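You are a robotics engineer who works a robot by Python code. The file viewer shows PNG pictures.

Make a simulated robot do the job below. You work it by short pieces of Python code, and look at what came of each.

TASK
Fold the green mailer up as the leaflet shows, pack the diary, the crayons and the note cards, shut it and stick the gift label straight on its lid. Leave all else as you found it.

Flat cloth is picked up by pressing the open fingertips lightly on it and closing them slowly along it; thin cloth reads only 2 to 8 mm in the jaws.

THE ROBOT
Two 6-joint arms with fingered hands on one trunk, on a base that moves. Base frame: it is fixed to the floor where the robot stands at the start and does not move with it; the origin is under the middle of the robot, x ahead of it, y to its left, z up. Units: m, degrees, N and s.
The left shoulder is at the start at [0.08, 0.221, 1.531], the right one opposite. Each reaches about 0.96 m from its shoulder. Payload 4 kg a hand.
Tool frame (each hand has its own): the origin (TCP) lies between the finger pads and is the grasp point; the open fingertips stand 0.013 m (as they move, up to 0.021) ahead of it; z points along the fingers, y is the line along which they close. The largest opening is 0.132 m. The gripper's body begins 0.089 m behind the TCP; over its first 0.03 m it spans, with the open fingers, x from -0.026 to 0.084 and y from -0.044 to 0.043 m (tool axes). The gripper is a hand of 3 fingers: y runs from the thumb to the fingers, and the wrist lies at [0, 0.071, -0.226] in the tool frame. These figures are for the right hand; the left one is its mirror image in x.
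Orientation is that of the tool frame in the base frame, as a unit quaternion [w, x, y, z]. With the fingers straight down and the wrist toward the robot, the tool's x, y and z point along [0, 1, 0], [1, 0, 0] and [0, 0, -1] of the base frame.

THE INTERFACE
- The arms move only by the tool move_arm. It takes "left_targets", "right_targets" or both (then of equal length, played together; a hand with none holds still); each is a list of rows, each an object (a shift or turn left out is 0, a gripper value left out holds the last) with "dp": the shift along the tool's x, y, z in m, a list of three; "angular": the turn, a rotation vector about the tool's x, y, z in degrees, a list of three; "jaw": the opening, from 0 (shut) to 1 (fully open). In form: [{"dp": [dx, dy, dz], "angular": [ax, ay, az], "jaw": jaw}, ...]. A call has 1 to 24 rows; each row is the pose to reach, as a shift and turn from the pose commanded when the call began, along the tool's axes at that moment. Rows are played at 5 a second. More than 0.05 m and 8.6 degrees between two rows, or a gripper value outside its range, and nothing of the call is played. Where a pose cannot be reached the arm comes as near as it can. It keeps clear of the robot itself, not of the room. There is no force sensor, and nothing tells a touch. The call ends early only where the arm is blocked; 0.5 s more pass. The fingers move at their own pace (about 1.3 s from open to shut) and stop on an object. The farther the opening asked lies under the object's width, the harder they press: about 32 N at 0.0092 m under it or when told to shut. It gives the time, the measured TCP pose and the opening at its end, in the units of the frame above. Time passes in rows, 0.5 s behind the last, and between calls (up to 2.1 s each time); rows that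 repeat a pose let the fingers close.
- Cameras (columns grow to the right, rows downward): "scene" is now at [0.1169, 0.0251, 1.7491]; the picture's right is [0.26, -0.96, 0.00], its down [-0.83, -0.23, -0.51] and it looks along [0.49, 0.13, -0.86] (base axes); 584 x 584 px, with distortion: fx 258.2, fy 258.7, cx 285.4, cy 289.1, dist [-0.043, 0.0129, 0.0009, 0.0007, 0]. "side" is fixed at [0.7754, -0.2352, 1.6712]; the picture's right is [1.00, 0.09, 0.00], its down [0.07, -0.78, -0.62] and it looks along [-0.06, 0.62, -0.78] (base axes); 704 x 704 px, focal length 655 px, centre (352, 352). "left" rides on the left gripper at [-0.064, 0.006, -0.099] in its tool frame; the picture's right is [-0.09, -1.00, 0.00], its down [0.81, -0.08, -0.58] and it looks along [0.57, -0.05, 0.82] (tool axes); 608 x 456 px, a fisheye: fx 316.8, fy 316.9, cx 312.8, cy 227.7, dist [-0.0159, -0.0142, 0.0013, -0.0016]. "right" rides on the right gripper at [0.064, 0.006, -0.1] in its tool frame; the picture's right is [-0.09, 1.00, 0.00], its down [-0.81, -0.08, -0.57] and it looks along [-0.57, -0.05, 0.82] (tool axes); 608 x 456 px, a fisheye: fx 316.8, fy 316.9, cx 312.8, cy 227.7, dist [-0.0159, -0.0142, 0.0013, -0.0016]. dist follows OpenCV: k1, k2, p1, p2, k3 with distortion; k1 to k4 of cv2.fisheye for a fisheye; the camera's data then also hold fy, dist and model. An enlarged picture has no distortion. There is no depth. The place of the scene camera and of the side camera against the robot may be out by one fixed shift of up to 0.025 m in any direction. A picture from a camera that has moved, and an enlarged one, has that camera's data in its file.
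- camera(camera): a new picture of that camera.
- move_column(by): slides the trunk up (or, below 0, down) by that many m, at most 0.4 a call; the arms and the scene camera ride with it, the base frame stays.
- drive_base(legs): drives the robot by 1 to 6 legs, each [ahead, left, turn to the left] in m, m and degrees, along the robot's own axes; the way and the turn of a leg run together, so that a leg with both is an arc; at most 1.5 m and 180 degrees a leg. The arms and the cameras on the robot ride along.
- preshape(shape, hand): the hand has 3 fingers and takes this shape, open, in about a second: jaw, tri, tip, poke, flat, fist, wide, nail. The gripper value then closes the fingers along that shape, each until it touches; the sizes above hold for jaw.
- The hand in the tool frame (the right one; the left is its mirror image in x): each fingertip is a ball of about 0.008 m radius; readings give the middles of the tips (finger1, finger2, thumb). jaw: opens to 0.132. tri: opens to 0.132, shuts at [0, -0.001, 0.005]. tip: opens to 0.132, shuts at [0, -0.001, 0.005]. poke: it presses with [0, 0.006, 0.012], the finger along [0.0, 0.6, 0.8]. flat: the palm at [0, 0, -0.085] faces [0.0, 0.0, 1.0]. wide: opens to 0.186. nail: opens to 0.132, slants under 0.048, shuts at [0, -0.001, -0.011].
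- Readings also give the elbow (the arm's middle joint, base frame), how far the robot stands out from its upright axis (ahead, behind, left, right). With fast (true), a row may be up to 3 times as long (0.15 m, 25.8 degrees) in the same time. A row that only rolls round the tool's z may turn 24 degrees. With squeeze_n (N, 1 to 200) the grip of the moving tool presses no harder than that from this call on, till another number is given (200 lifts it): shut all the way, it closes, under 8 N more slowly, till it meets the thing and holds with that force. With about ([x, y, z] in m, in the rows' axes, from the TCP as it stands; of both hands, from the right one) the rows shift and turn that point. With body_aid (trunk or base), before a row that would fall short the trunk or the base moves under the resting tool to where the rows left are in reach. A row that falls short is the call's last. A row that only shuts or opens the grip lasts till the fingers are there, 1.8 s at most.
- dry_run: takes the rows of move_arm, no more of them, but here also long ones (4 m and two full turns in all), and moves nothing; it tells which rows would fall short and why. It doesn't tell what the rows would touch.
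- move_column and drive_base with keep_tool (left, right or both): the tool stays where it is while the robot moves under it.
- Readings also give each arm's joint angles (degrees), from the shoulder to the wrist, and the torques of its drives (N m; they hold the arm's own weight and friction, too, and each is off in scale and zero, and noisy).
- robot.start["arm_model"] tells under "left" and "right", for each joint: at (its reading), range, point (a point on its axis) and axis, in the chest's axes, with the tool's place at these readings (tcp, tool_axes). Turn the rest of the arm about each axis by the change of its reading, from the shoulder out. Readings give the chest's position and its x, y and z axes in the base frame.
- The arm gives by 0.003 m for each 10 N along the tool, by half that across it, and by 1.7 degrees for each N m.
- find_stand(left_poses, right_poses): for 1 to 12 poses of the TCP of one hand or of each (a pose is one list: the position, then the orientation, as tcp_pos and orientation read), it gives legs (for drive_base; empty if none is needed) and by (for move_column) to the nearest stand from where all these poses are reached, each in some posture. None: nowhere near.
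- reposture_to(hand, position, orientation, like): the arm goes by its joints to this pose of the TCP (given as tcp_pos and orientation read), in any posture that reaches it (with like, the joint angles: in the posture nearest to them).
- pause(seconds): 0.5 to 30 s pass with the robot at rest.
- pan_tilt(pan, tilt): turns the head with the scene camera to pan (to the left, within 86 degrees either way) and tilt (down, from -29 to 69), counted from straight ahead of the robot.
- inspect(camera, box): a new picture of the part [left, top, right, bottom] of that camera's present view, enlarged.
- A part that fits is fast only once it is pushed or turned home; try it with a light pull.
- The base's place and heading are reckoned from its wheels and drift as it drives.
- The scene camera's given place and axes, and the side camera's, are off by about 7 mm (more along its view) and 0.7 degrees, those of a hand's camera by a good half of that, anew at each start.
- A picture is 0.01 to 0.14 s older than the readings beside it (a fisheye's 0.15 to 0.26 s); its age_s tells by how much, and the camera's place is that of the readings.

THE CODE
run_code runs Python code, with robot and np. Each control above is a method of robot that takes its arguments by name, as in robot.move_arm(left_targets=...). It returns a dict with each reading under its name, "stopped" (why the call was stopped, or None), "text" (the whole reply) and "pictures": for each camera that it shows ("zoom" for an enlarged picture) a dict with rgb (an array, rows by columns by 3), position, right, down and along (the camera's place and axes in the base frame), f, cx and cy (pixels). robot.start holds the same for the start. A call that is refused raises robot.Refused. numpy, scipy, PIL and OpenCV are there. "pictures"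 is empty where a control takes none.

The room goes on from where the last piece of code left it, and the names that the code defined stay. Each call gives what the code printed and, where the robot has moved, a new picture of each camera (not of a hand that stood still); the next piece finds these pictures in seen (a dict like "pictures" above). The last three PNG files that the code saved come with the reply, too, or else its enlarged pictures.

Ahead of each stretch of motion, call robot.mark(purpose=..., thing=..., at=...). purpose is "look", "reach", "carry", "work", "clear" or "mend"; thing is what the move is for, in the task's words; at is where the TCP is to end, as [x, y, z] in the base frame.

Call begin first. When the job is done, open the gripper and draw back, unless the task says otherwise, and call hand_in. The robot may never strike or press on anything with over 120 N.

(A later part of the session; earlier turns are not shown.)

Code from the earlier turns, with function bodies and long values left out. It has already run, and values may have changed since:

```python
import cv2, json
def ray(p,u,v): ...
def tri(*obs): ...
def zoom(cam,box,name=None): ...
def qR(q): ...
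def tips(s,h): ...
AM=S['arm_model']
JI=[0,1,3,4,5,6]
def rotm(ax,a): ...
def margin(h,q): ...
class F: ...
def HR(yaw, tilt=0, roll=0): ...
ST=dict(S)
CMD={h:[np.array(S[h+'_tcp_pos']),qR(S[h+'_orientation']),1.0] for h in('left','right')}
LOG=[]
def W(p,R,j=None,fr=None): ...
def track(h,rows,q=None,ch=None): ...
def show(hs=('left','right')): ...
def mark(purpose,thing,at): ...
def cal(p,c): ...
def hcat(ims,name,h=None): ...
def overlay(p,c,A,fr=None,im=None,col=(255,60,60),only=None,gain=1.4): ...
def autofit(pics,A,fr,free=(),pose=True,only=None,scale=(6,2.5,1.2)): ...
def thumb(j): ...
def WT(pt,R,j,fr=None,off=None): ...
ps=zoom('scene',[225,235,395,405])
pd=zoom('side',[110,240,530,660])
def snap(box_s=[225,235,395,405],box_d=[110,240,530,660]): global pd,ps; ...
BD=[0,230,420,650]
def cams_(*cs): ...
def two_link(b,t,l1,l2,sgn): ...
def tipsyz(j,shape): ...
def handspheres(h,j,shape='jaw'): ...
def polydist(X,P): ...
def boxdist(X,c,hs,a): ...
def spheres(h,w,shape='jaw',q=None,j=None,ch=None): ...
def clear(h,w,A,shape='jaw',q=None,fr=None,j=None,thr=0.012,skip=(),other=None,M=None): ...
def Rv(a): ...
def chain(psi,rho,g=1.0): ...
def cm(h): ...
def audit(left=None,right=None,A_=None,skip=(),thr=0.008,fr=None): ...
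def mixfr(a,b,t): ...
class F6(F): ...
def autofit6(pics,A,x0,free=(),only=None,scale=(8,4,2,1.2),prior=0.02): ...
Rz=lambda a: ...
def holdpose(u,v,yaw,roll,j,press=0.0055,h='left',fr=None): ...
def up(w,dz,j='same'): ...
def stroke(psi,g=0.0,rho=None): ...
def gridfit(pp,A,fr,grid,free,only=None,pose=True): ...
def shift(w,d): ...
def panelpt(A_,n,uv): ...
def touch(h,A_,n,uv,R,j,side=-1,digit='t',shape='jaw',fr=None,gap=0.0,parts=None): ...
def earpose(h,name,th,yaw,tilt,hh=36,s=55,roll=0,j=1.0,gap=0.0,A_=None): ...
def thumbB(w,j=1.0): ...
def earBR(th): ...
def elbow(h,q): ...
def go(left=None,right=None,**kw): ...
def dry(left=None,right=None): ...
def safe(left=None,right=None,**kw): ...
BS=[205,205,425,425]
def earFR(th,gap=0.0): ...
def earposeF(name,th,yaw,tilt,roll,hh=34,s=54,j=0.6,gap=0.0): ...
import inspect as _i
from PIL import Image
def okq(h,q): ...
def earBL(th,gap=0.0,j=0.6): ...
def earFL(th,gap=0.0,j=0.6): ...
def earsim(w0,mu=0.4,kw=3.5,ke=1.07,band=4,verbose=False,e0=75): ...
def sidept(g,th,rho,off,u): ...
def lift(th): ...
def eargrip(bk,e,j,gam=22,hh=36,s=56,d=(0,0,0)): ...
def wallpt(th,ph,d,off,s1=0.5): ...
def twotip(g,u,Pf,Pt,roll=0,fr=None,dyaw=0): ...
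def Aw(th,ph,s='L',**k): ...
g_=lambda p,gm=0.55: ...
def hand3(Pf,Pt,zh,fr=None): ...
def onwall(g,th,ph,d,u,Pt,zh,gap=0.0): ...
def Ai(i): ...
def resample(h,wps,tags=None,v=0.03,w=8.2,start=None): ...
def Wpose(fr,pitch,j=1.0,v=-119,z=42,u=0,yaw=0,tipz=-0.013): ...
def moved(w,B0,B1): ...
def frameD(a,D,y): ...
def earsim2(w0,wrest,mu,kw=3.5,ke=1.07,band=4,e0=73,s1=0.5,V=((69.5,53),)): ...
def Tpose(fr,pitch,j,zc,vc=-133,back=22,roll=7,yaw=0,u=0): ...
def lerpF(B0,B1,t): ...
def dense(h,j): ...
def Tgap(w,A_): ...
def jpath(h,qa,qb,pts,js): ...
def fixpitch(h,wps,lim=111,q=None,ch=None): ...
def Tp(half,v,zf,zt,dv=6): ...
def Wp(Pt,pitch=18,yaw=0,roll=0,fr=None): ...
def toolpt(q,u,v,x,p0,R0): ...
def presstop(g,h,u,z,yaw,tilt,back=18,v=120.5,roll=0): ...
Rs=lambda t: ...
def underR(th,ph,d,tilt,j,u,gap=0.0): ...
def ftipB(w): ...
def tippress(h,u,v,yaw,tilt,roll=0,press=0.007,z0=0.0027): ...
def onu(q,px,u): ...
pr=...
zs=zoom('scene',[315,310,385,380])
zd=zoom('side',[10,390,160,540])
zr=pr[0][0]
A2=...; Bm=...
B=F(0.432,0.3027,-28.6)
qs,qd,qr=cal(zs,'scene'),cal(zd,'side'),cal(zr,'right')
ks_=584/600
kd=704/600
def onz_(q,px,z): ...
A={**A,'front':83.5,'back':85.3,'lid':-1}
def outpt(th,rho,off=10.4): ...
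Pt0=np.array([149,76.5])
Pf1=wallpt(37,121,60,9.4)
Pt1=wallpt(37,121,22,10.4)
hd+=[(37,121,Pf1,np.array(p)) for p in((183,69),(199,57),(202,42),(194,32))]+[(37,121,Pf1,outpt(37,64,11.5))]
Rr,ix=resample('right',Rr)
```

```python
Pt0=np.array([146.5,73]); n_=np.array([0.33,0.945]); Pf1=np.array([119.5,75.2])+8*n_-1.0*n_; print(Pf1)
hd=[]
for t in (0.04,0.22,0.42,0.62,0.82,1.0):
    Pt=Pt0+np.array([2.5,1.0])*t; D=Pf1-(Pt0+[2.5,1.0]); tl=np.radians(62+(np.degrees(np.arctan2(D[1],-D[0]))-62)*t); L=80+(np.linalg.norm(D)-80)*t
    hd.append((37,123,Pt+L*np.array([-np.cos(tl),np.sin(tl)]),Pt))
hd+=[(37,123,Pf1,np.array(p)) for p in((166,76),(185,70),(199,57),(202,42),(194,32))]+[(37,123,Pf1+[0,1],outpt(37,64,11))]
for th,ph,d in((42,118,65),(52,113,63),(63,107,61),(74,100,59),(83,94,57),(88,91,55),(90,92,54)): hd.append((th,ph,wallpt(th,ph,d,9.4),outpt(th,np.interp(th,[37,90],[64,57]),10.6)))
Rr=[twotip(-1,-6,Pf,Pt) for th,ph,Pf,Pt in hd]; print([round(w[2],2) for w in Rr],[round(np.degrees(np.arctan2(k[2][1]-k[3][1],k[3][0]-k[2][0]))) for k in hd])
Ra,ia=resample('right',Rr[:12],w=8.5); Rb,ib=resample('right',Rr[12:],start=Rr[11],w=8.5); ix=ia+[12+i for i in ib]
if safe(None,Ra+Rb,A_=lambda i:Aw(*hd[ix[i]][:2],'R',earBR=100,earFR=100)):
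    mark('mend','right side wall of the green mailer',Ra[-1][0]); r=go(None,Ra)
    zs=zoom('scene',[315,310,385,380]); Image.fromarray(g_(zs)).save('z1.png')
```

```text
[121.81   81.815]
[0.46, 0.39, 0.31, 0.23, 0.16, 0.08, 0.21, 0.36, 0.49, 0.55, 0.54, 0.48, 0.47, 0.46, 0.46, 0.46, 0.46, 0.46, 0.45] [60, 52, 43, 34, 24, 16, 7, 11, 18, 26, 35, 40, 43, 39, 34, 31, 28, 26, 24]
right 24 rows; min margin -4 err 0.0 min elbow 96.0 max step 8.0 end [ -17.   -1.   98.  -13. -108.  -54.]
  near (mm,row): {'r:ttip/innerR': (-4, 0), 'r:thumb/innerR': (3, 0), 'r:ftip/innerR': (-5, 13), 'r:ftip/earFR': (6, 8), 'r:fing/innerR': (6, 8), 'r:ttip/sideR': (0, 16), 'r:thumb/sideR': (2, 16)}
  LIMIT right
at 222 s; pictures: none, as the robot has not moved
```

```python
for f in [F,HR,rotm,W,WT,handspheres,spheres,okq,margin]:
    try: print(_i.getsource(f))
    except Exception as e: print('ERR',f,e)
show()
print(A, BS, BD)
obs=snap(BS,BD)
hcat([g_(ps,0.7),g_(pd,0.7)],'a.png',h=800)
c=cams_('left','right')
hcat([g_(c[0][0],0.7),g_(c[1][0],0.7)],'b.png')
c=cams_('scene','side')
hcat([g_(c[0][0],0.7),g_(c[1][0],0.7)],'c.png')
```

```text
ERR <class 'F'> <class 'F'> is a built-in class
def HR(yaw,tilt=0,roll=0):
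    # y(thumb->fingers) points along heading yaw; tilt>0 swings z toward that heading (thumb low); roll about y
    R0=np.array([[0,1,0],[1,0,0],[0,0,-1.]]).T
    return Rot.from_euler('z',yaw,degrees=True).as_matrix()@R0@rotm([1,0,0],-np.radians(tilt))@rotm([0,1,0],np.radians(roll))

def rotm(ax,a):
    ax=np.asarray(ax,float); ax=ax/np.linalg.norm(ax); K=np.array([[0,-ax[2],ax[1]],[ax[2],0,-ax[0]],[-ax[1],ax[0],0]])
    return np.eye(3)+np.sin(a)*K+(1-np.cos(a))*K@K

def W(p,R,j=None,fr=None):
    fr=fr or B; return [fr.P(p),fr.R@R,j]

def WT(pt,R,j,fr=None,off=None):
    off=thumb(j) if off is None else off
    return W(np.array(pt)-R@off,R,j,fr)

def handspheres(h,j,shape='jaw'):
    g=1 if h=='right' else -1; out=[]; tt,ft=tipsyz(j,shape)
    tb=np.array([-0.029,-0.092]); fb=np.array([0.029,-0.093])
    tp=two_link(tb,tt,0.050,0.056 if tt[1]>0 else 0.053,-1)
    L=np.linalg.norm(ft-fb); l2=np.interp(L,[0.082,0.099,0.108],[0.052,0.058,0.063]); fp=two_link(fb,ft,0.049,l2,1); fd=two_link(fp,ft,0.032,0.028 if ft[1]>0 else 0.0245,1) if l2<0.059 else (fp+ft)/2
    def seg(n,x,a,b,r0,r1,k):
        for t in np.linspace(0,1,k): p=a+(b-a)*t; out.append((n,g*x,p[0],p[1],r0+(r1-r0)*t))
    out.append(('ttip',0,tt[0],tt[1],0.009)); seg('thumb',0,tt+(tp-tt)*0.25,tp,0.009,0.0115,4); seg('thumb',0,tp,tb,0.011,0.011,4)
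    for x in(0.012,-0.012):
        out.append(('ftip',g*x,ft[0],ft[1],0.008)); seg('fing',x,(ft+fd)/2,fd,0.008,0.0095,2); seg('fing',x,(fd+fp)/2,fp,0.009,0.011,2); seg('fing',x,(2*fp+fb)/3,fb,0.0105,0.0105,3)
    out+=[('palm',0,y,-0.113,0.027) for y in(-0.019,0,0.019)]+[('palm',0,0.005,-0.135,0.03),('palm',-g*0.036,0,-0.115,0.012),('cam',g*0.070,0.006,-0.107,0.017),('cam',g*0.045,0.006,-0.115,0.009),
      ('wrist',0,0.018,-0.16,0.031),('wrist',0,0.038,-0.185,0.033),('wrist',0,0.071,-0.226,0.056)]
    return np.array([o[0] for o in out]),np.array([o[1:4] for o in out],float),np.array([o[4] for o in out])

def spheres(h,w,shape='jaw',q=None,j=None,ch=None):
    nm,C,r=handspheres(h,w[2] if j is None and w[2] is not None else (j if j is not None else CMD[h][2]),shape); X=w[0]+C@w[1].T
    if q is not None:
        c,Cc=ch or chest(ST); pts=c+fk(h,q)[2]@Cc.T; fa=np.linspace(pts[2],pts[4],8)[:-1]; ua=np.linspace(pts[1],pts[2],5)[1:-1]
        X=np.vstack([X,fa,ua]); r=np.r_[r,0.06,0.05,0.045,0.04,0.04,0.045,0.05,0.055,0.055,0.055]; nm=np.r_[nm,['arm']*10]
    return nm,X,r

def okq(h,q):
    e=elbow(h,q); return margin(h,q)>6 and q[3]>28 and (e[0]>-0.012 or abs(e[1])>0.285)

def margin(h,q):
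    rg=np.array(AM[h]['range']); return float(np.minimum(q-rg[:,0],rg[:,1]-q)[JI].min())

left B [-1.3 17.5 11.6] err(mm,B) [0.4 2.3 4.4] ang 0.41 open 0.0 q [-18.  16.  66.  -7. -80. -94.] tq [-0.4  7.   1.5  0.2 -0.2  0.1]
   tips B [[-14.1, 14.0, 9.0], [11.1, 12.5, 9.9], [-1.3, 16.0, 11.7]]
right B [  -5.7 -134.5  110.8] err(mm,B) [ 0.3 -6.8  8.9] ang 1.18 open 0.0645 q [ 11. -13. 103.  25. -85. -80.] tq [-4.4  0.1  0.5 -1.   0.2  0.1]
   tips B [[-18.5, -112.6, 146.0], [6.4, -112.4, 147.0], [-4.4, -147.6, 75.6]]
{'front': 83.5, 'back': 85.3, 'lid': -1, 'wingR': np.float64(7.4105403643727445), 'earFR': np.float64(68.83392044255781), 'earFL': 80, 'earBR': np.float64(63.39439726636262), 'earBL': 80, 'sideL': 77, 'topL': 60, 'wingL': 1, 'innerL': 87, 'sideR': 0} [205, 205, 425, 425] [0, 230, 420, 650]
at 222 s; pictures: a.png, b.png, c.png
```

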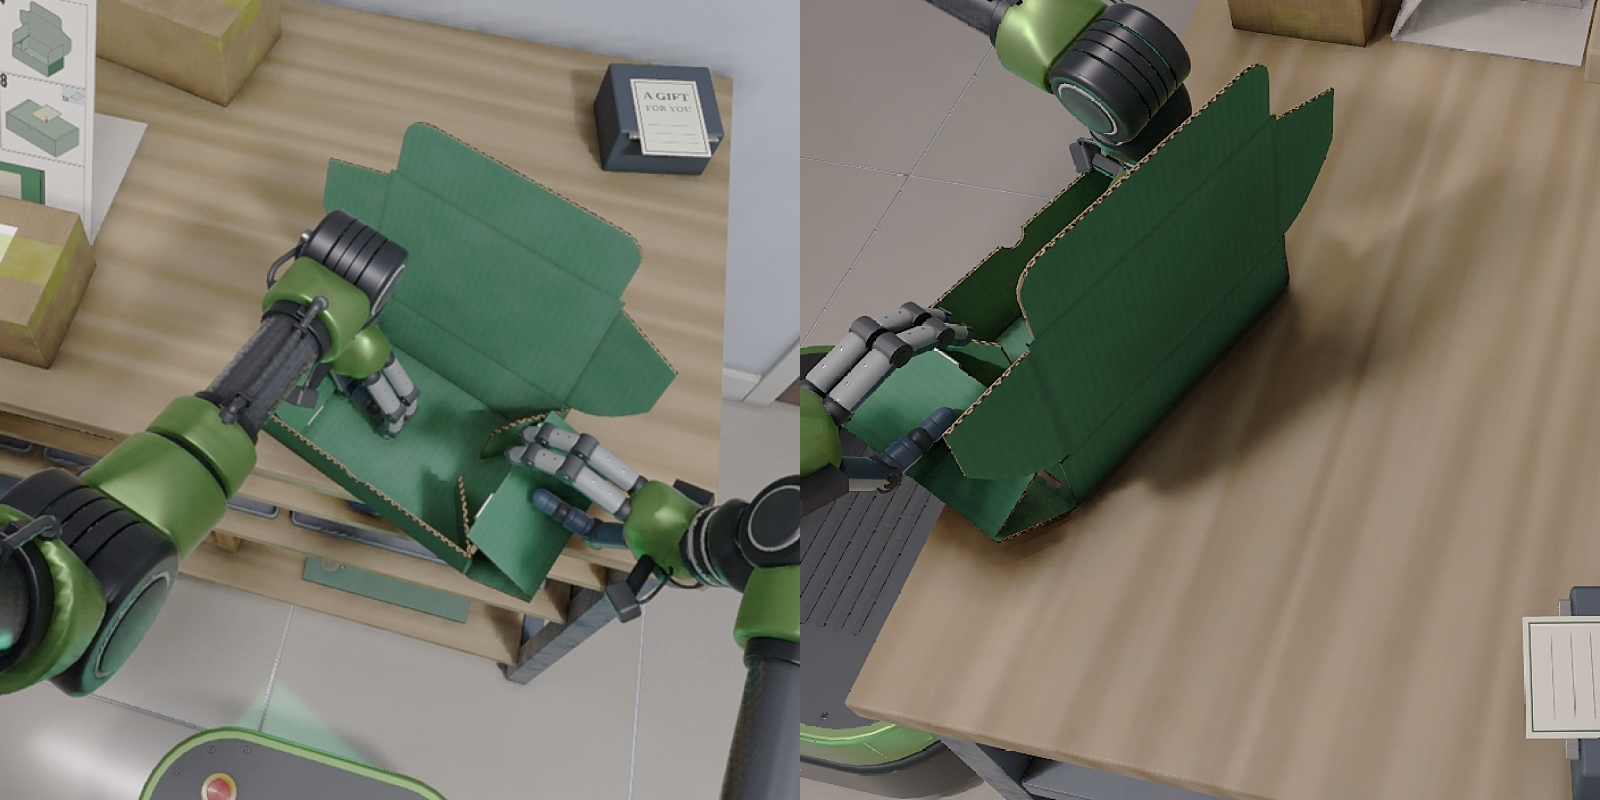

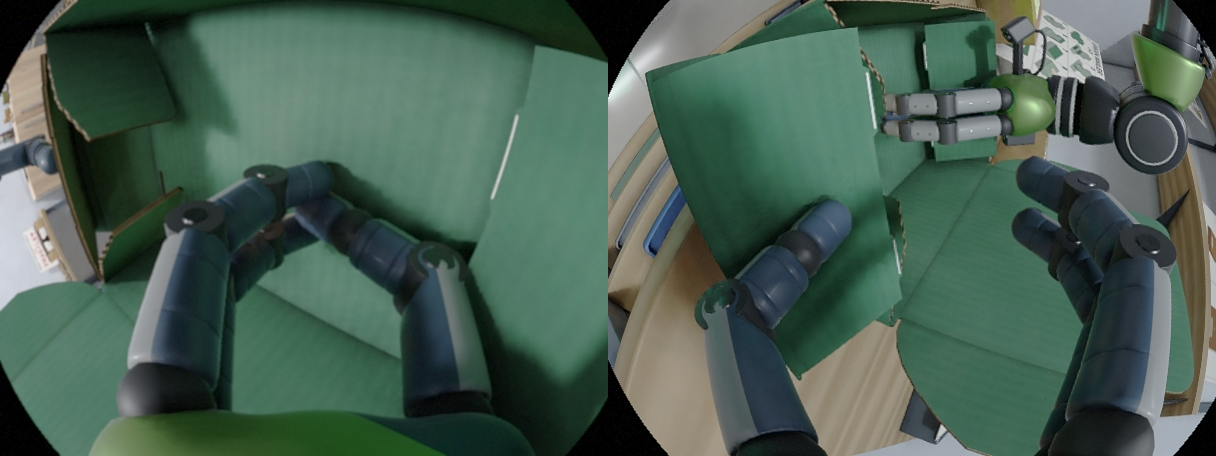

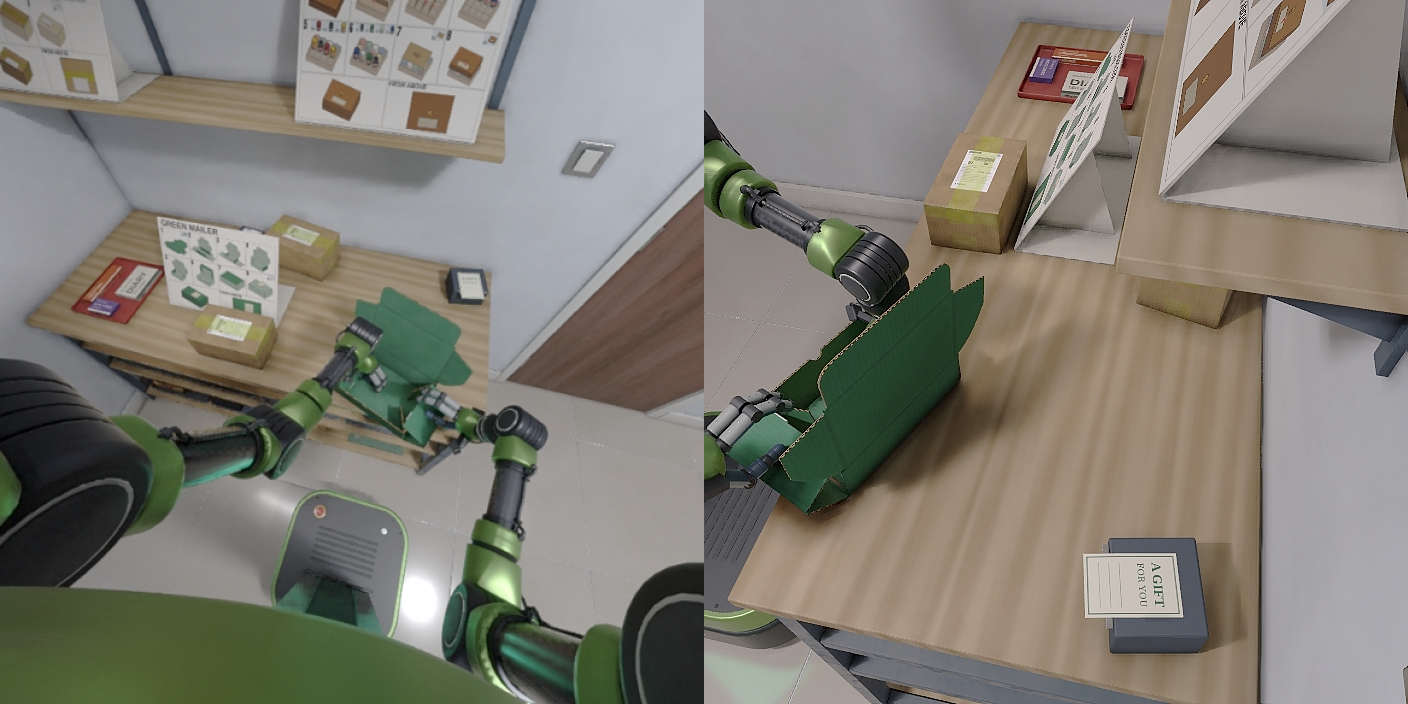

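```python
for x in hd: print([np.round(a,1).tolist() if hasattr(a,'__len__') else a for a in x])
tr=track('right',Rr)
for w,(q,e) in zip(Rr,tr): print(ftipB(w),round(w[2],2),q[JI].round())
print(len(Ra),len(Rb))
print(AM['right']['range'])
print(CMD['right'], B.inv(CMD['right'][0]))
```

```text
[37, 123, [107.8, 140.6], [146.6, 73.0]]
[37, 123, [104.7, 127.2], [147.0, 73.2]]
[37, 123, [104.7, 112.9], [147.6, 73.4]]
[37, 123, [108.1, 100.1], [148.0, 73.6]]
[37, 123, [114.3, 89.3], [148.6, 73.8]]
[37, 123, [121.8, 81.8], [149.0, 74.0]]
[37, 123, [121.8, 81.8], [166, 76]]
[37, 123, [121.8, 81.8], [185, 70]]
[37, 123, [121.8, 81.8], [199, 57]]
[37, 123, [121.8, 81.8], [202, 42]]
[37, 123, [121.8, 81.8], [194, 32]]
[37, 123, [121.8, 82.8], [183.7, 31.0]]
[42, 118, [122.9, 89.6], [180.2, 35.8]]
[52, 113, [111.9, 92.6], [172.5, 43.6]]
[63, 107, [98.8, 94.5], [162.9, 50.5]]
[74, 100, [85.3, 95.0], [152.5, 55.2]]
[83, 94, [74.4, 93.8], [143.6, 57.5]]
[88, 91, [69.1, 92.0], [138.6, 58.2]]
[90, 92, [66.8, 89.0], [136.6, 58.3]]
[  -6.  -107.8  140.6] 0.46 [  8. -12. 105.  19. -88. -75.]
[  -6.  -104.7  127.2] 0.39 [  3. -11. 106.  11. -91. -69.]
[  -6.  -104.7  112.9] 0.31 [ -3.  -9. 107.   2. -97. -64.]
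[  -6.  -108.1  100.1] 0.23 [  -8.   -7.  105.   -6. -102.  -60.]
[  -6.  -114.3   89.3] 0.16 [ -13.   -4.  103.  -14. -108.  -58.]
[  -6.  -121.8   81.8] 0.08 [ -17.   -1.  100.  -20. -113.  -56.]
[  -6.  -121.8   81.8] 0.21 [ -20.    2.   96.  -27. -119.  -56.]
[  -6.  -121.8   81.8] 0.36 [ -17.   -0.   98.  -25. -116.  -58.]
[  -6.  -121.8   81.8] 0.49 [ -13.   -4.  101.  -19. -110.  -59.]
[  -6.  -121.8   81.8] 0.55 [  -7.   -7.  103.  -12. -103.  -62.]
[  -6.  -121.8   81.8] 0.54 [ -3.  -9. 103.  -5. -96. -65.]
[  -6.  -121.8   82.8] 0.48 [ -0. -10. 102.  -0. -93. -67.]
[  -6.  -122.9   89.6] 0.47 [  2. -11. 103.   3. -91. -69.]
[  -6.  -111.9   92.6] 0.46 [ -3.  -9. 104.  -1. -95. -65.]
[ -6.  -98.8  94.5] 0.46 [ -7.  -7. 103.  -5. -99. -61.]
[ -6.  -85.3  95. ] 0.46 [ -11.   -5.  102.   -8. -103.  -58.]
[ -6.  -74.4  93.8] 0.46 [ -14.   -3.  101.  -10. -105.  -56.]
[ -6.  -69.1  92. ] 0.46 [ -15.   -2.  100.  -12. -107.  -54.]
[ -6.  -66.8  89. ] 0.45 [ -17.   -1.   98.  -13. -108.  -54.]
17 7
[[-107.0, 107.0], [-66.0, 124.0], [0.0, 0.0], [2.0, 147.0], [-164.0, 164.0], [-115.0, 115.0], [-172.0, 172.0]]
[array([0.36562821, 0.19348128, 0.90314464]), array([[-0.87956555,  0.19071264,  0.43588202],
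       [ 0.47577773,  0.35256857,  0.80581075],
       [ 0.        ,  0.91614633, -0.40084399]]), 0.5251314406334215] [-0.00599119 -0.12766382  0.10194464]
at 222 s; pictures: none, as the robot has not moved
```

```python
for i,r in list(enumerate(LOG))[-26:]:
    try:
        s=''
        for h in('left','right'):
            if h+'_tcp_pos' in r:
                T=np.array(r[h+'_fingertips'])*1000
                s+=f" | {h[0]} tcpB {(B.inv(np.array(r[h+'_tcp_pos']))*1000).round(0)} op {r[h+'_opening']:.4f} sep {T[0,1]-T[2,1]:.1f},{T[1,1]-T[2,1]:.1f} z {T[:,2].round(0)}"
        print(i,round(r.get('time',0),1) if 'time' in r else '',s)
    except Exception as e: print(i,e)
print(list(LOG[-1].keys()))
print(LOG[-1]['text'][:2500])
```

```text
44   | l tcpB [-50.  89. 167.] op 0.0458 sep 62.2,62.3 z [5. 6. 4.] | r tcpB [ 62. -15.  18.] op 0.0562 sep 72.6,72.0 z [5. 5. 4.]
45   | l tcpB [-181.  236.   59.] op 0.0187 sep 34.8,36.2 z [5. 6. 4.] | r tcpB [152. -38.  68.] op 0.0381 sep 56.0,56.2 z [5. 6. 4.]
46   | l tcpB [-181.  237.   59.] op 0.0187 sep 34.8,36.2 z [5. 6. 4.] | r tcpB [152. -38.  68.] op 0.0005 sep 13.4,13.9 z [5. 5. 2.]
47   | l tcpB [-151.  218.   67.] op 0.0199 sep 36.1,37.5 z [5. 6. 3.] | r tcpB [117. -47.  51.] op 0.0006 sep 14.1,13.9 z [4. 5. 2.]
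48   | l tcpB [-64. 129. 101.] op 0.0693 sep 84.7,86.1 z [6. 5. 5.] | r tcpB [105. -53.  37.] op 0.0018 sep 14.3,13.2 z [4. 4. 1.]
49   | l tcpB [-52. 107.  87.] op 0.0532 sep 68.2,68.4 z [2. 3. 4.] | r tcpB [104. -53.  37.] op 0.0017 sep 14.3,13.2 z [4. 4. 1.]
50   | l tcpB [-96.  66.  87.] op 0.0893 sep 106.4,105.9 z [5. 5. 6.] | r tcpB [106. -51.  36.] op 0.0017 sep 14.3,13.2 z [4. 4. 1.]
51   | l tcpB [-86.  69.  59.] op 0.0651 sep 81.4,82.1 z [4. 5. 4.] | r tcpB [106. -51.  36.] op 0.0017 sep 14.3,13.2 z [4. 4. 1.]
52   | l tcpB [-70. 113.  39.] op 0.0546 sep 69.0,71.4 z [4. 5. 4.] | r tcpB [107. -53.  37.] op 0.0018 sep 14.3,13.2 z [4. 4. 1.]
53   | l tcpB [-30. 136.  48.] op 0.0464 sep 62.2,61.9 z [5. 6. 4.] | r tcpB [ 52. -85.  38.] op 0.0015 sep 15.2,12.9 z [4. 5. 3.]
54   | l tcpB [-31. 135.  49.] op 0.0457 sep 61.2,60.9 z [5. 6. 4.] | r tcpB [ 32. -83. 101.] op 0.0776 sep 94.0,94.8 z [5. 5. 4.]
55   | l tcpB [-31. 135.  50.] op 0.0452 sep 61.5,61.2 z [5. 6. 4.] | r tcpB [ 30. -82.  84.] op 0.0319 sep 31.0,30.4 z [ 0.  2. -2.]
56   | l tcpB [-31. 135.  50.] op 0.0446 sep 59.5,60.6 z [6. 6. 4.] | r tcpB [ 32. -98.  84.] op 0.0302 sep 31.5,31.2 z [ 2.  2. -1.]
57   | l tcpB [-30. 135.  51.] op 0.0424 sep 57.4,60.2 z [4. 5. 4.] | r tcpB [  37. -127.   44.] op 0.1316 sep 149.9,150.6 z [5. 6. 4.]
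58   | l tcpB [-29. 135.  51.] op 0.0424 sep 57.4,60.2 z [4. 5. 4.] | r tcpB [  39. -128.   44.] op 0.1859 sep 202.8,204.0 z [-12. -12. -14.]
59   | l tcpB [-29. 135.  51.] op 0.0424 sep 57.4,60.2 z [4. 5. 4.] | r tcpB [ -11. -116.   46.] op 0.1859 sep 205.2,205.1 z [-13. -12. -15.]
60   | l tcpB [-24. 128.  47.] op 0.0447 sep 65.6,61.3 z [5. 5. 5.] | r tcpB [ -9. -90.  46.] op 0.1834 sep 202.4,201.8 z [-13. -12. -13.]
61   | l tcpB [-20. 139.  35.] op 0.0204 sep 24.5,24.5 z [3. 3. 0.] | r tcpB [ -6. -91.  45.] op 0.1814 sep 198.7,198.1 z [-11. -10. -12.]
62   | l tcpB [-20. 138.  32.] op 0.0184 sep 20.4,21.2 z [2. 3. 0.] | r tcpB [ -7. -91.  45.] op 0.1819 sep 200.0,200.0 z [-11. -11. -12.]
63   | l tcpB [-20. 139.  31.] op 0.0180 sep 19.5,20.3 z [ 2.  3. -0.] | r tcpB [ -21. -151.   60.] op 0.1794 sep 196.8,196.9 z [-10.  -9. -13.]
64   | l tcpB [-20. 139.  31.] op 0.0176 sep 18.9,19.1 z [ 2.  3. -0.] | r tcpB [ -20. -151.   59.] op 0.1309 sep 149.9,150.2 z [5. 4. 4.]
65   | l tcpB [-19. 138.  32.] op 0.0160 sep 20.4,19.8 z [ 2.  2. -0.] | r tcpB [ 51. 148. 108.] op 0.0000 sep -2.2,-1.5 z [ 2.  2. -1.]
66   | l tcpB [-20. 138.  32.] op 0.0167 sep 20.4,19.8 z [ 2.  2. -0.] | r tcpB [ 51. 146.  89.] op 0.0000 sep -13.7,-14.4 z [ 1.  0. -6.]
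67   | l tcpB [-22. 131.  32.] op 0.0208 sep 25.2,24.9 z [3. 3. 1.] | r tcpB [ -30. -262.  -61.] op 0.0398 sep 57.0,56.9 z [6. 5. 4.]
68   | l tcpB [-2. 17. 11.] op 0.0000 sep -1.8,-1.9 z [3. 3. 1.] | r tcpB [ -30. -262.  -61.] op 0.0398 sep 57.0,56.9 z [6. 5. 4.]
69   | l tcpB [-1. 17. 12.] op 0.0000 sep 0.4,1.8 z [4. 4. 1.] | r tcpB [  -6. -134.  111.] op 0.0645 sep 78.7,79.5 z [5. 5. 3.]
['stopped', 'text', 'time_s', 'left_tcp_pos', 'left_orientation', 'left_opening', 'left_shape', 'left_fingertips', 'left_joint angles', 'left_joint torques', 'left_elbow', 'right_tcp_pos', 'right_orientation', 'right_opening', 'right_shape', 'right_fingertips', 'right_joint angles', 'right_joint torques', 'right_elbow', "left joints allow a turn about the tool's z of", "right joints allow a turn about the tool's z of", 'trunk travel left (down, up)', 'robot x, y, heading', 'stands out', 'chest position', 'chest axes', 'head pan, tilt']
time_s: 222.1
left_tcp_pos: [0.4392, 0.3187, 0.8128]
left_orientation: [0.273, 0.928, -0.242, -0.069]
left_opening: 0.0
left_shape: jaw
left_fingertips: [[-0.0127, 0.0017, 0.0041], [0.0125, 0.0031, 0.0041], [0.0001, 0.0013, 0.0007]]
left_joint angles: [-17.7, 15.5, 0.0, 65.5, -7.3, -80.2, -94.5]
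left_joint torques: [-0.44, 6.95, 0.17, 1.51, 0.18, -0.15, 0.11]
left_elbow: [0.1652, 0.5063, 1.1309]
right_tcp_pos: [0.3626, 0.1874, 0.912]
right_orientation: [0.135, 0.205, 0.817, 0.522]
right_opening: 0.0645
right_shape: jaw
right_fingertips: [[0.0125, 0.0412, 0.0051], [-0.0124, 0.042, 0.0049], [-0.0011, -0.0375, 0.0028]]
right_joint angles: [11.0, -12.6, 0.0, 102.7, 24.7, -85.0, -79.7]
right_joint torques: [-4.45, 0.07, -0.88, 0.49, -1.01, 0.15, 0.08]
right_elbow: [-0.0463, 0.1359, 1.1081]
left joints allow a turn about the tool's z of: [60.0, -70.0]
right joints allow a turn about the tool's z of: [60.0, -70.0]
trunk travel left (down, up): [-0.735, 0.105]
robot x, y, heading: [-0.0633, 0.349, -5.9]
stands out: [0.579, 0.29, 0.309, 0.338]
chest position: [-0.0638, 0.3481, 1.4827]
chest axes: [[0.9948, -0.1017, 0.0016], [0.1017, 0.9948, 0.0011], [-0.0018, -0.001, 1.0]]
head pan, tilt: [15.2, 59.3]
at 222 s; pictures: none, as the robot has not moved
```

```python
for roll,dy in[(0,0),(-8,0),(-15,0),(8,0),(0,8),(0,-8),(-10,8),(-10,-8)]:
    Rr=[twotip(-1,-6,Pf,Pt,roll=roll,dyaw=dy) for th,ph,Pf,Pt in hd]
    tr=track('right',Rr)
    fin=[twotip(-1,-12,wallpt(90,ph,50,9.4),(136.3,zt),roll=roll,dyaw=dy) for ph,zt in[(105,55),(120,50),(135,43),(150,36),(162,30),(170,27),(180,27)]]
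    tf=track('right',fin,q=tr[-1][0])
    print(roll,dy,[int(q[5]) for q,e in tr],[int(q[5]) for q,e in tf],tf[-1][0][JI].round())
```

```text
0 0 [-87, -91, -96, -102, -108, -113, -118, -116, -110, -102, -96, -92, -91, -95, -99, -102, -105, -106, -108] [-110, -114, -115, -115, -114, -113, -116] [ -25.    8.   79.  -29. -116.  -48.]
-8 0 [-80, -84, -90, -97, -103, -109, -115, -112, -105, -97, -90, -86, -84, -89, -93, -98, -100, -102, -104] [-107, -111, -112, -112, -111, -111, -114] [ -29.    5.   83.  -32. -114.  -42.]
-15 0 [-73, -78, -85, -92, -100, -106, -112, -109, -102, -93, -85, -80, -79, -84, -89, -93, -97, -98, -100] [-104, -108, -110, -110, -109, -109, -112] [ -32.    2.   85.  -35. -112.  -36.]
8 0 [-94, -97, -102, -107, -112, -116, -121, -119, -113, -107, -101, -98, -97, -100, -104, -107, -109, -110, -111] [-114, -116, -117, -117, -116, -116, -118] [ -22.   12.   74.  -26. -118.  -53.]
0 8 [-90, -93, -97, -101, -106, -110, -115, -112, -107, -100, -95, -92, -91, -95, -98, -101, -103, -104, -105] [-108, -110, -111, -112, -111, -110, -112] [ -26.    7.   80.  -32. -113.  -55.]
0 -8 [-84, -89, -96, -103, -110, -116, -121, -119, -112, -104, -96, -92, -90, -95, -99, -104, -106, -108, -110] [-113, -116, -118, -118, -117, -116, -119] [ -25.    9.   78.  -25. -119.  -41.]
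-10 8 [-82, -84, -89, -94, -99, -105, -110, -107, -101, -93, -87, -84, -83, -87, -91, -94, -97, -98, -100] [-103, -106, -107, -108, -107, -106, -109] [ -30.    2.   85.  -36. -109.  -47.]
-10 -8 [-74, -81, -89, -97, -105, -112, -118, -115, -108, -99, -90, -85, -83, -88, -94, -98, -102, -104, -106] [-109, -113, -115, -115, -114, -114, -117] [ -29.    5.   82.  -30. -117.  -33.]
at 222 s; pictures: none, as the robot has not moved
```

```python
Pf1=(122.5,80.3)
hd1=[((107.8,140.6),(144.0,70.0)),((104.7,127.2),(145.0,71.0)),((104.7,112.9),(146.0,71.5)),((108.1,100.1),(146.5,72)),((114.3,89.3),(147.5,72.5)),(Pf1,(149,73)),(Pf1,(166,72.5)),(Pf1,(185,68))]
R1=[twotip(-1,-6,Pf,Pt,roll=-9*min(1,(i+1)/5),dyaw=8*min(1,(i+1)/5)) for i,(Pf,Pt) in enumerate(hd1)]
R1,idx=resample('right',R1)
for w in R1: print(ftipB(w),(B.inv(w[0]+w[1]@thumb(w[2]))*1000).round(1),round(w[2],2))
ok=safe(right=R1,A_=Aw(37,123,'R'))
print(ok)
```

```text
[  -6.  -107.8  140.6] [  -5.  -144.7   70.8] 0.47
[  -6.  -106.   133.9] [  -4.4 -145.3   71.4] 0.43
[  -6.  -104.7  127.2] [  -3.8 -145.5   71.9] 0.4
[  -6.  -104.5  120. ] [  -3.1 -146.1   72.2] 0.35
[  -6.  -104.7  112.9] [  -2.6 -146.3   72.5] 0.31
[  -6.1 -106.2  106.4] [  -2.2 -146.6   72.9] 0.27
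[  -6.  -108.1  100.1] [  -1.8 -146.5   73. ] 0.23
[  -6.1 -111.    94.5] [  -1.6 -147.1   73.4] 0.19
[  -6.  -114.3   89.3] [  -1.5 -147.3   73.6] 0.15
[  -6.  -118.2   84.6] [  -2.  -148.1   74. ] 0.12
[  -6.  -122.5   80.3] [  -2.5 -148.6   74.1] 0.08
[  -6.  -122.5   80.3] [-1.000e-01 -1.654e+02  7.350e+01] 0.21
[  -6.  -122.5   80.3] [   2.5 -184.2   69. ] 0.35
right 13 rows; min margin 6 err 0.0 min elbow 102.0 max step 5.0 end [ -20.   -5.  103.  -29. -107.  -58.]
  near (mm,row): {'r:ttip/earFR': (3, 0), 'r:thumb/earFR': (5, 0), 'r:ttip/innerR': (-8, 0), 'r:thumb/innerR': (-1, 0), 'r:ftip/innerR': (-7, 10), 'r:fing/innerR': (2, 11)}
True
at 222 s; pictures: scene, side
```

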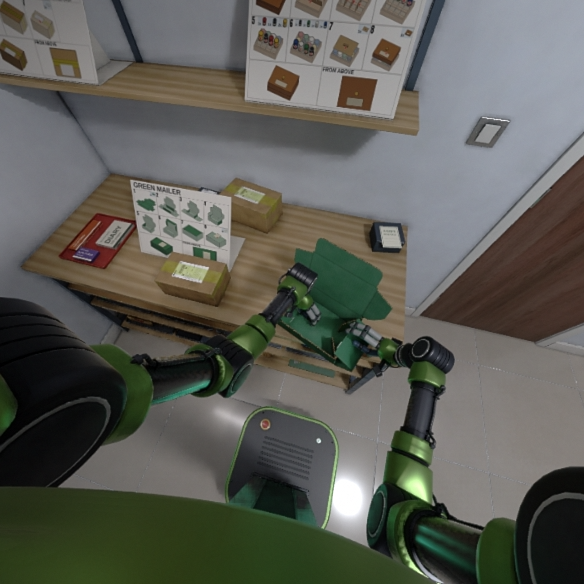

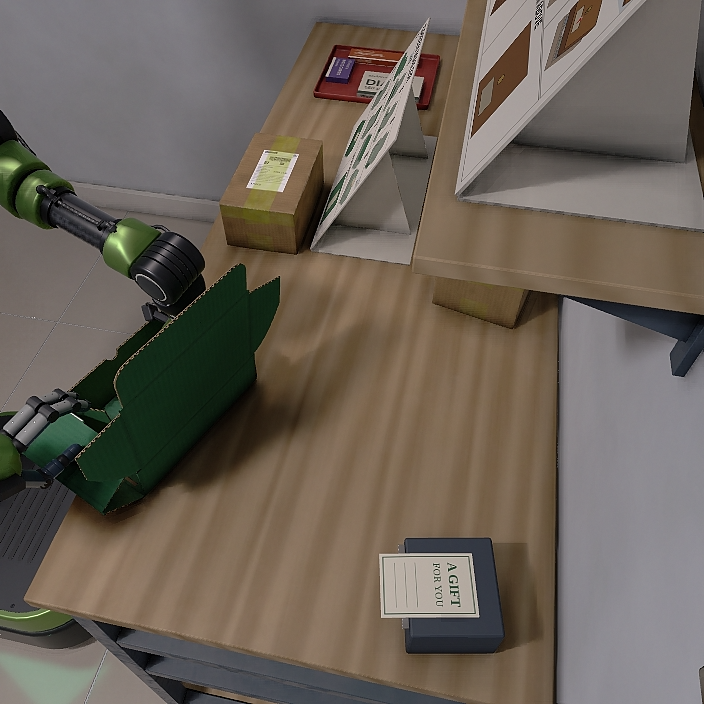

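```python
mark('work','green mailer: right side wall',R1[-1][0])
r=go(right=R1)
obs=snap(BS,BD)
hcat([g_(ps,0.7),g_(pd,0.7)],'a.png',h=800)
```

```text
right B [  -5.3 -153.1   81. ] err(mm,B) [-2.9  0.9  1.9] ang 0.25 open 0.0458 q [ -20.   -6.  103.  -29. -107.  -58.] tq [-0.7  6.8  8.  -0.7 -0.   0.1]
   tips B [[-20.7, -124.6, 79.8], [2.8, -120.6, 83.7], [-0.5, -183.4, 71.1]]
at 225 s; pictures: scene, right, side, a.png
```

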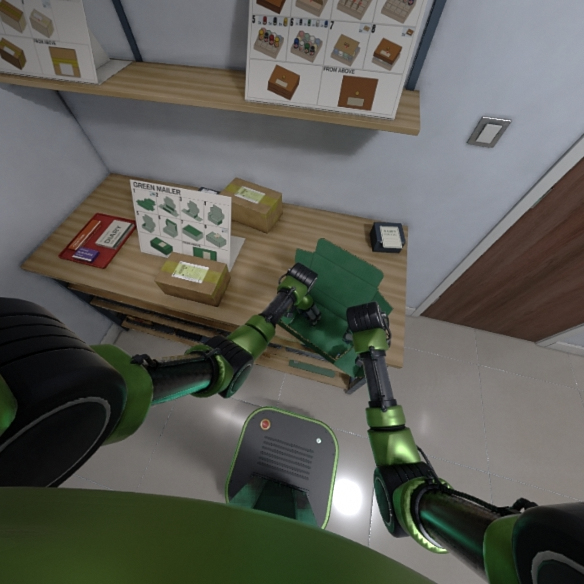

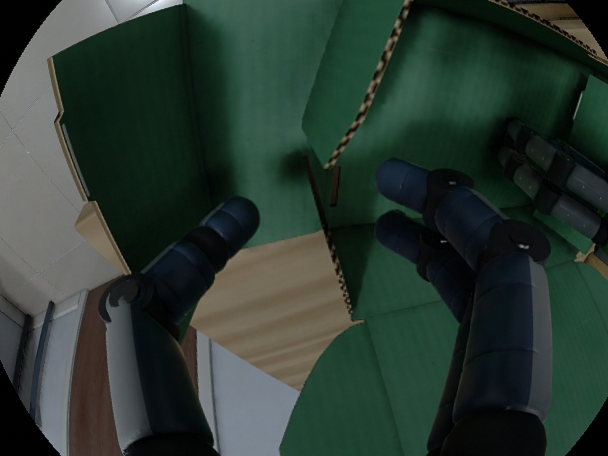

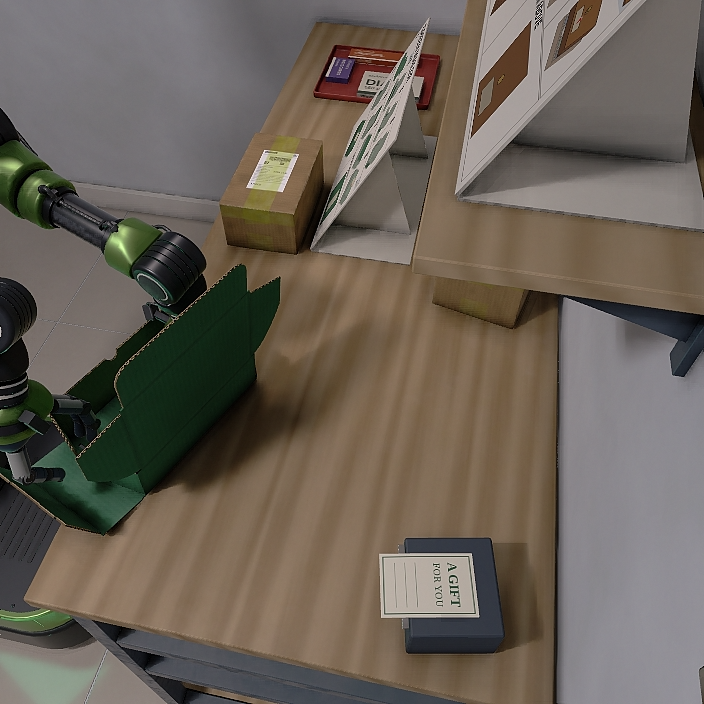

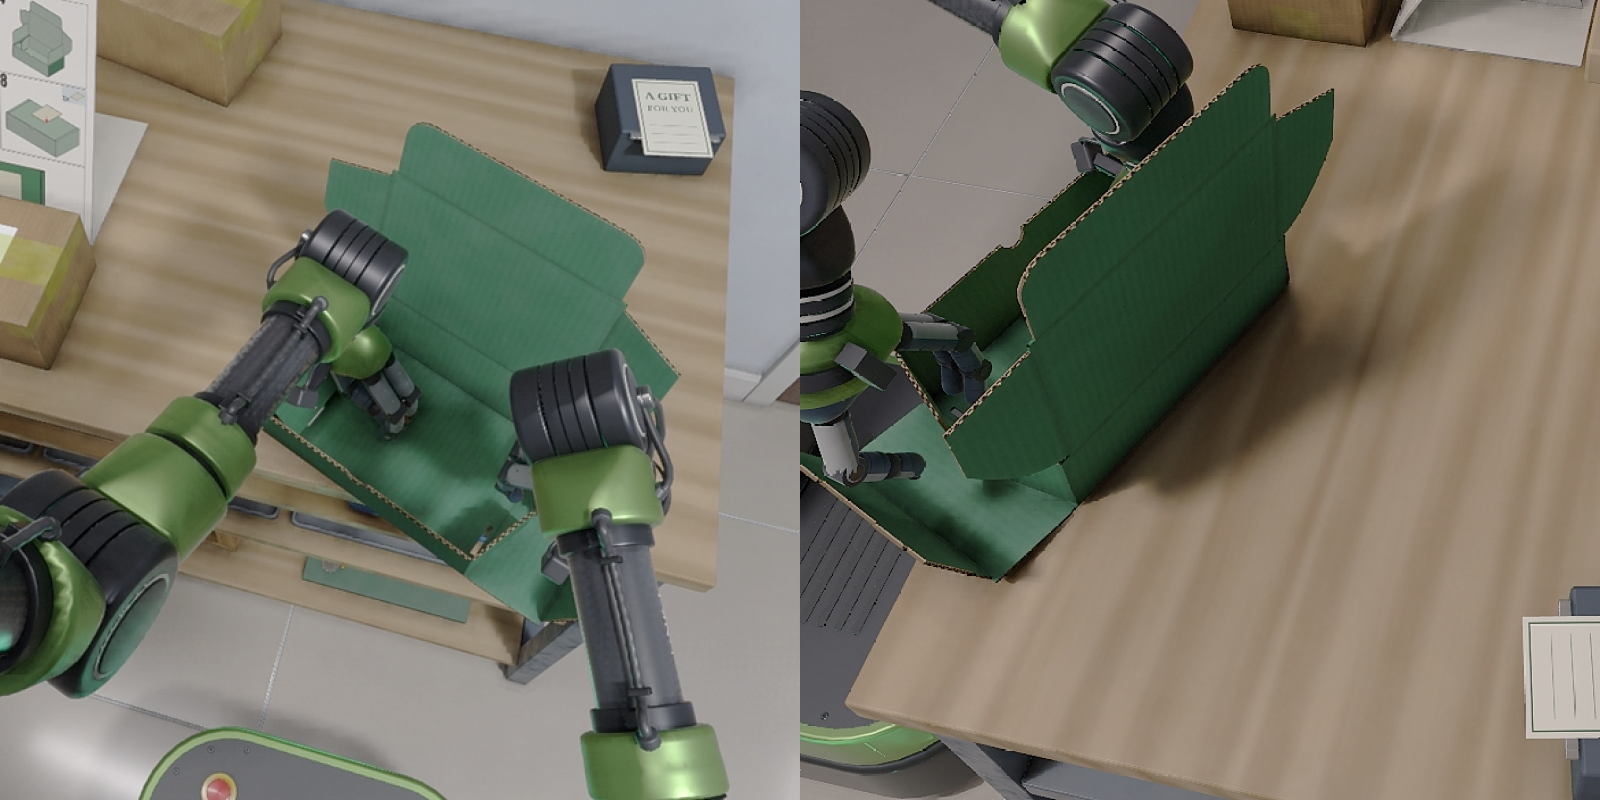

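```python
cR=cams_('right')[0]; cL=cams_('left')[0]
A.update(sideR=3,topR=30,innerR=30,earFR=72,earBR=75)
ims=[overlay(cR[0],'right',A,gain=2.0),overlay(cL[0],'left',A,gain=1.5)]
hcat([cv2.resize(i,None,fx=1.5,fy=1.5) for i in ims],'b.png')
hcat([overlay(ps,'scene',A),overlay(pd,'side',A)],'a.png',h=900)
```

```text
at 225 s; pictures: b.png, a.png
```

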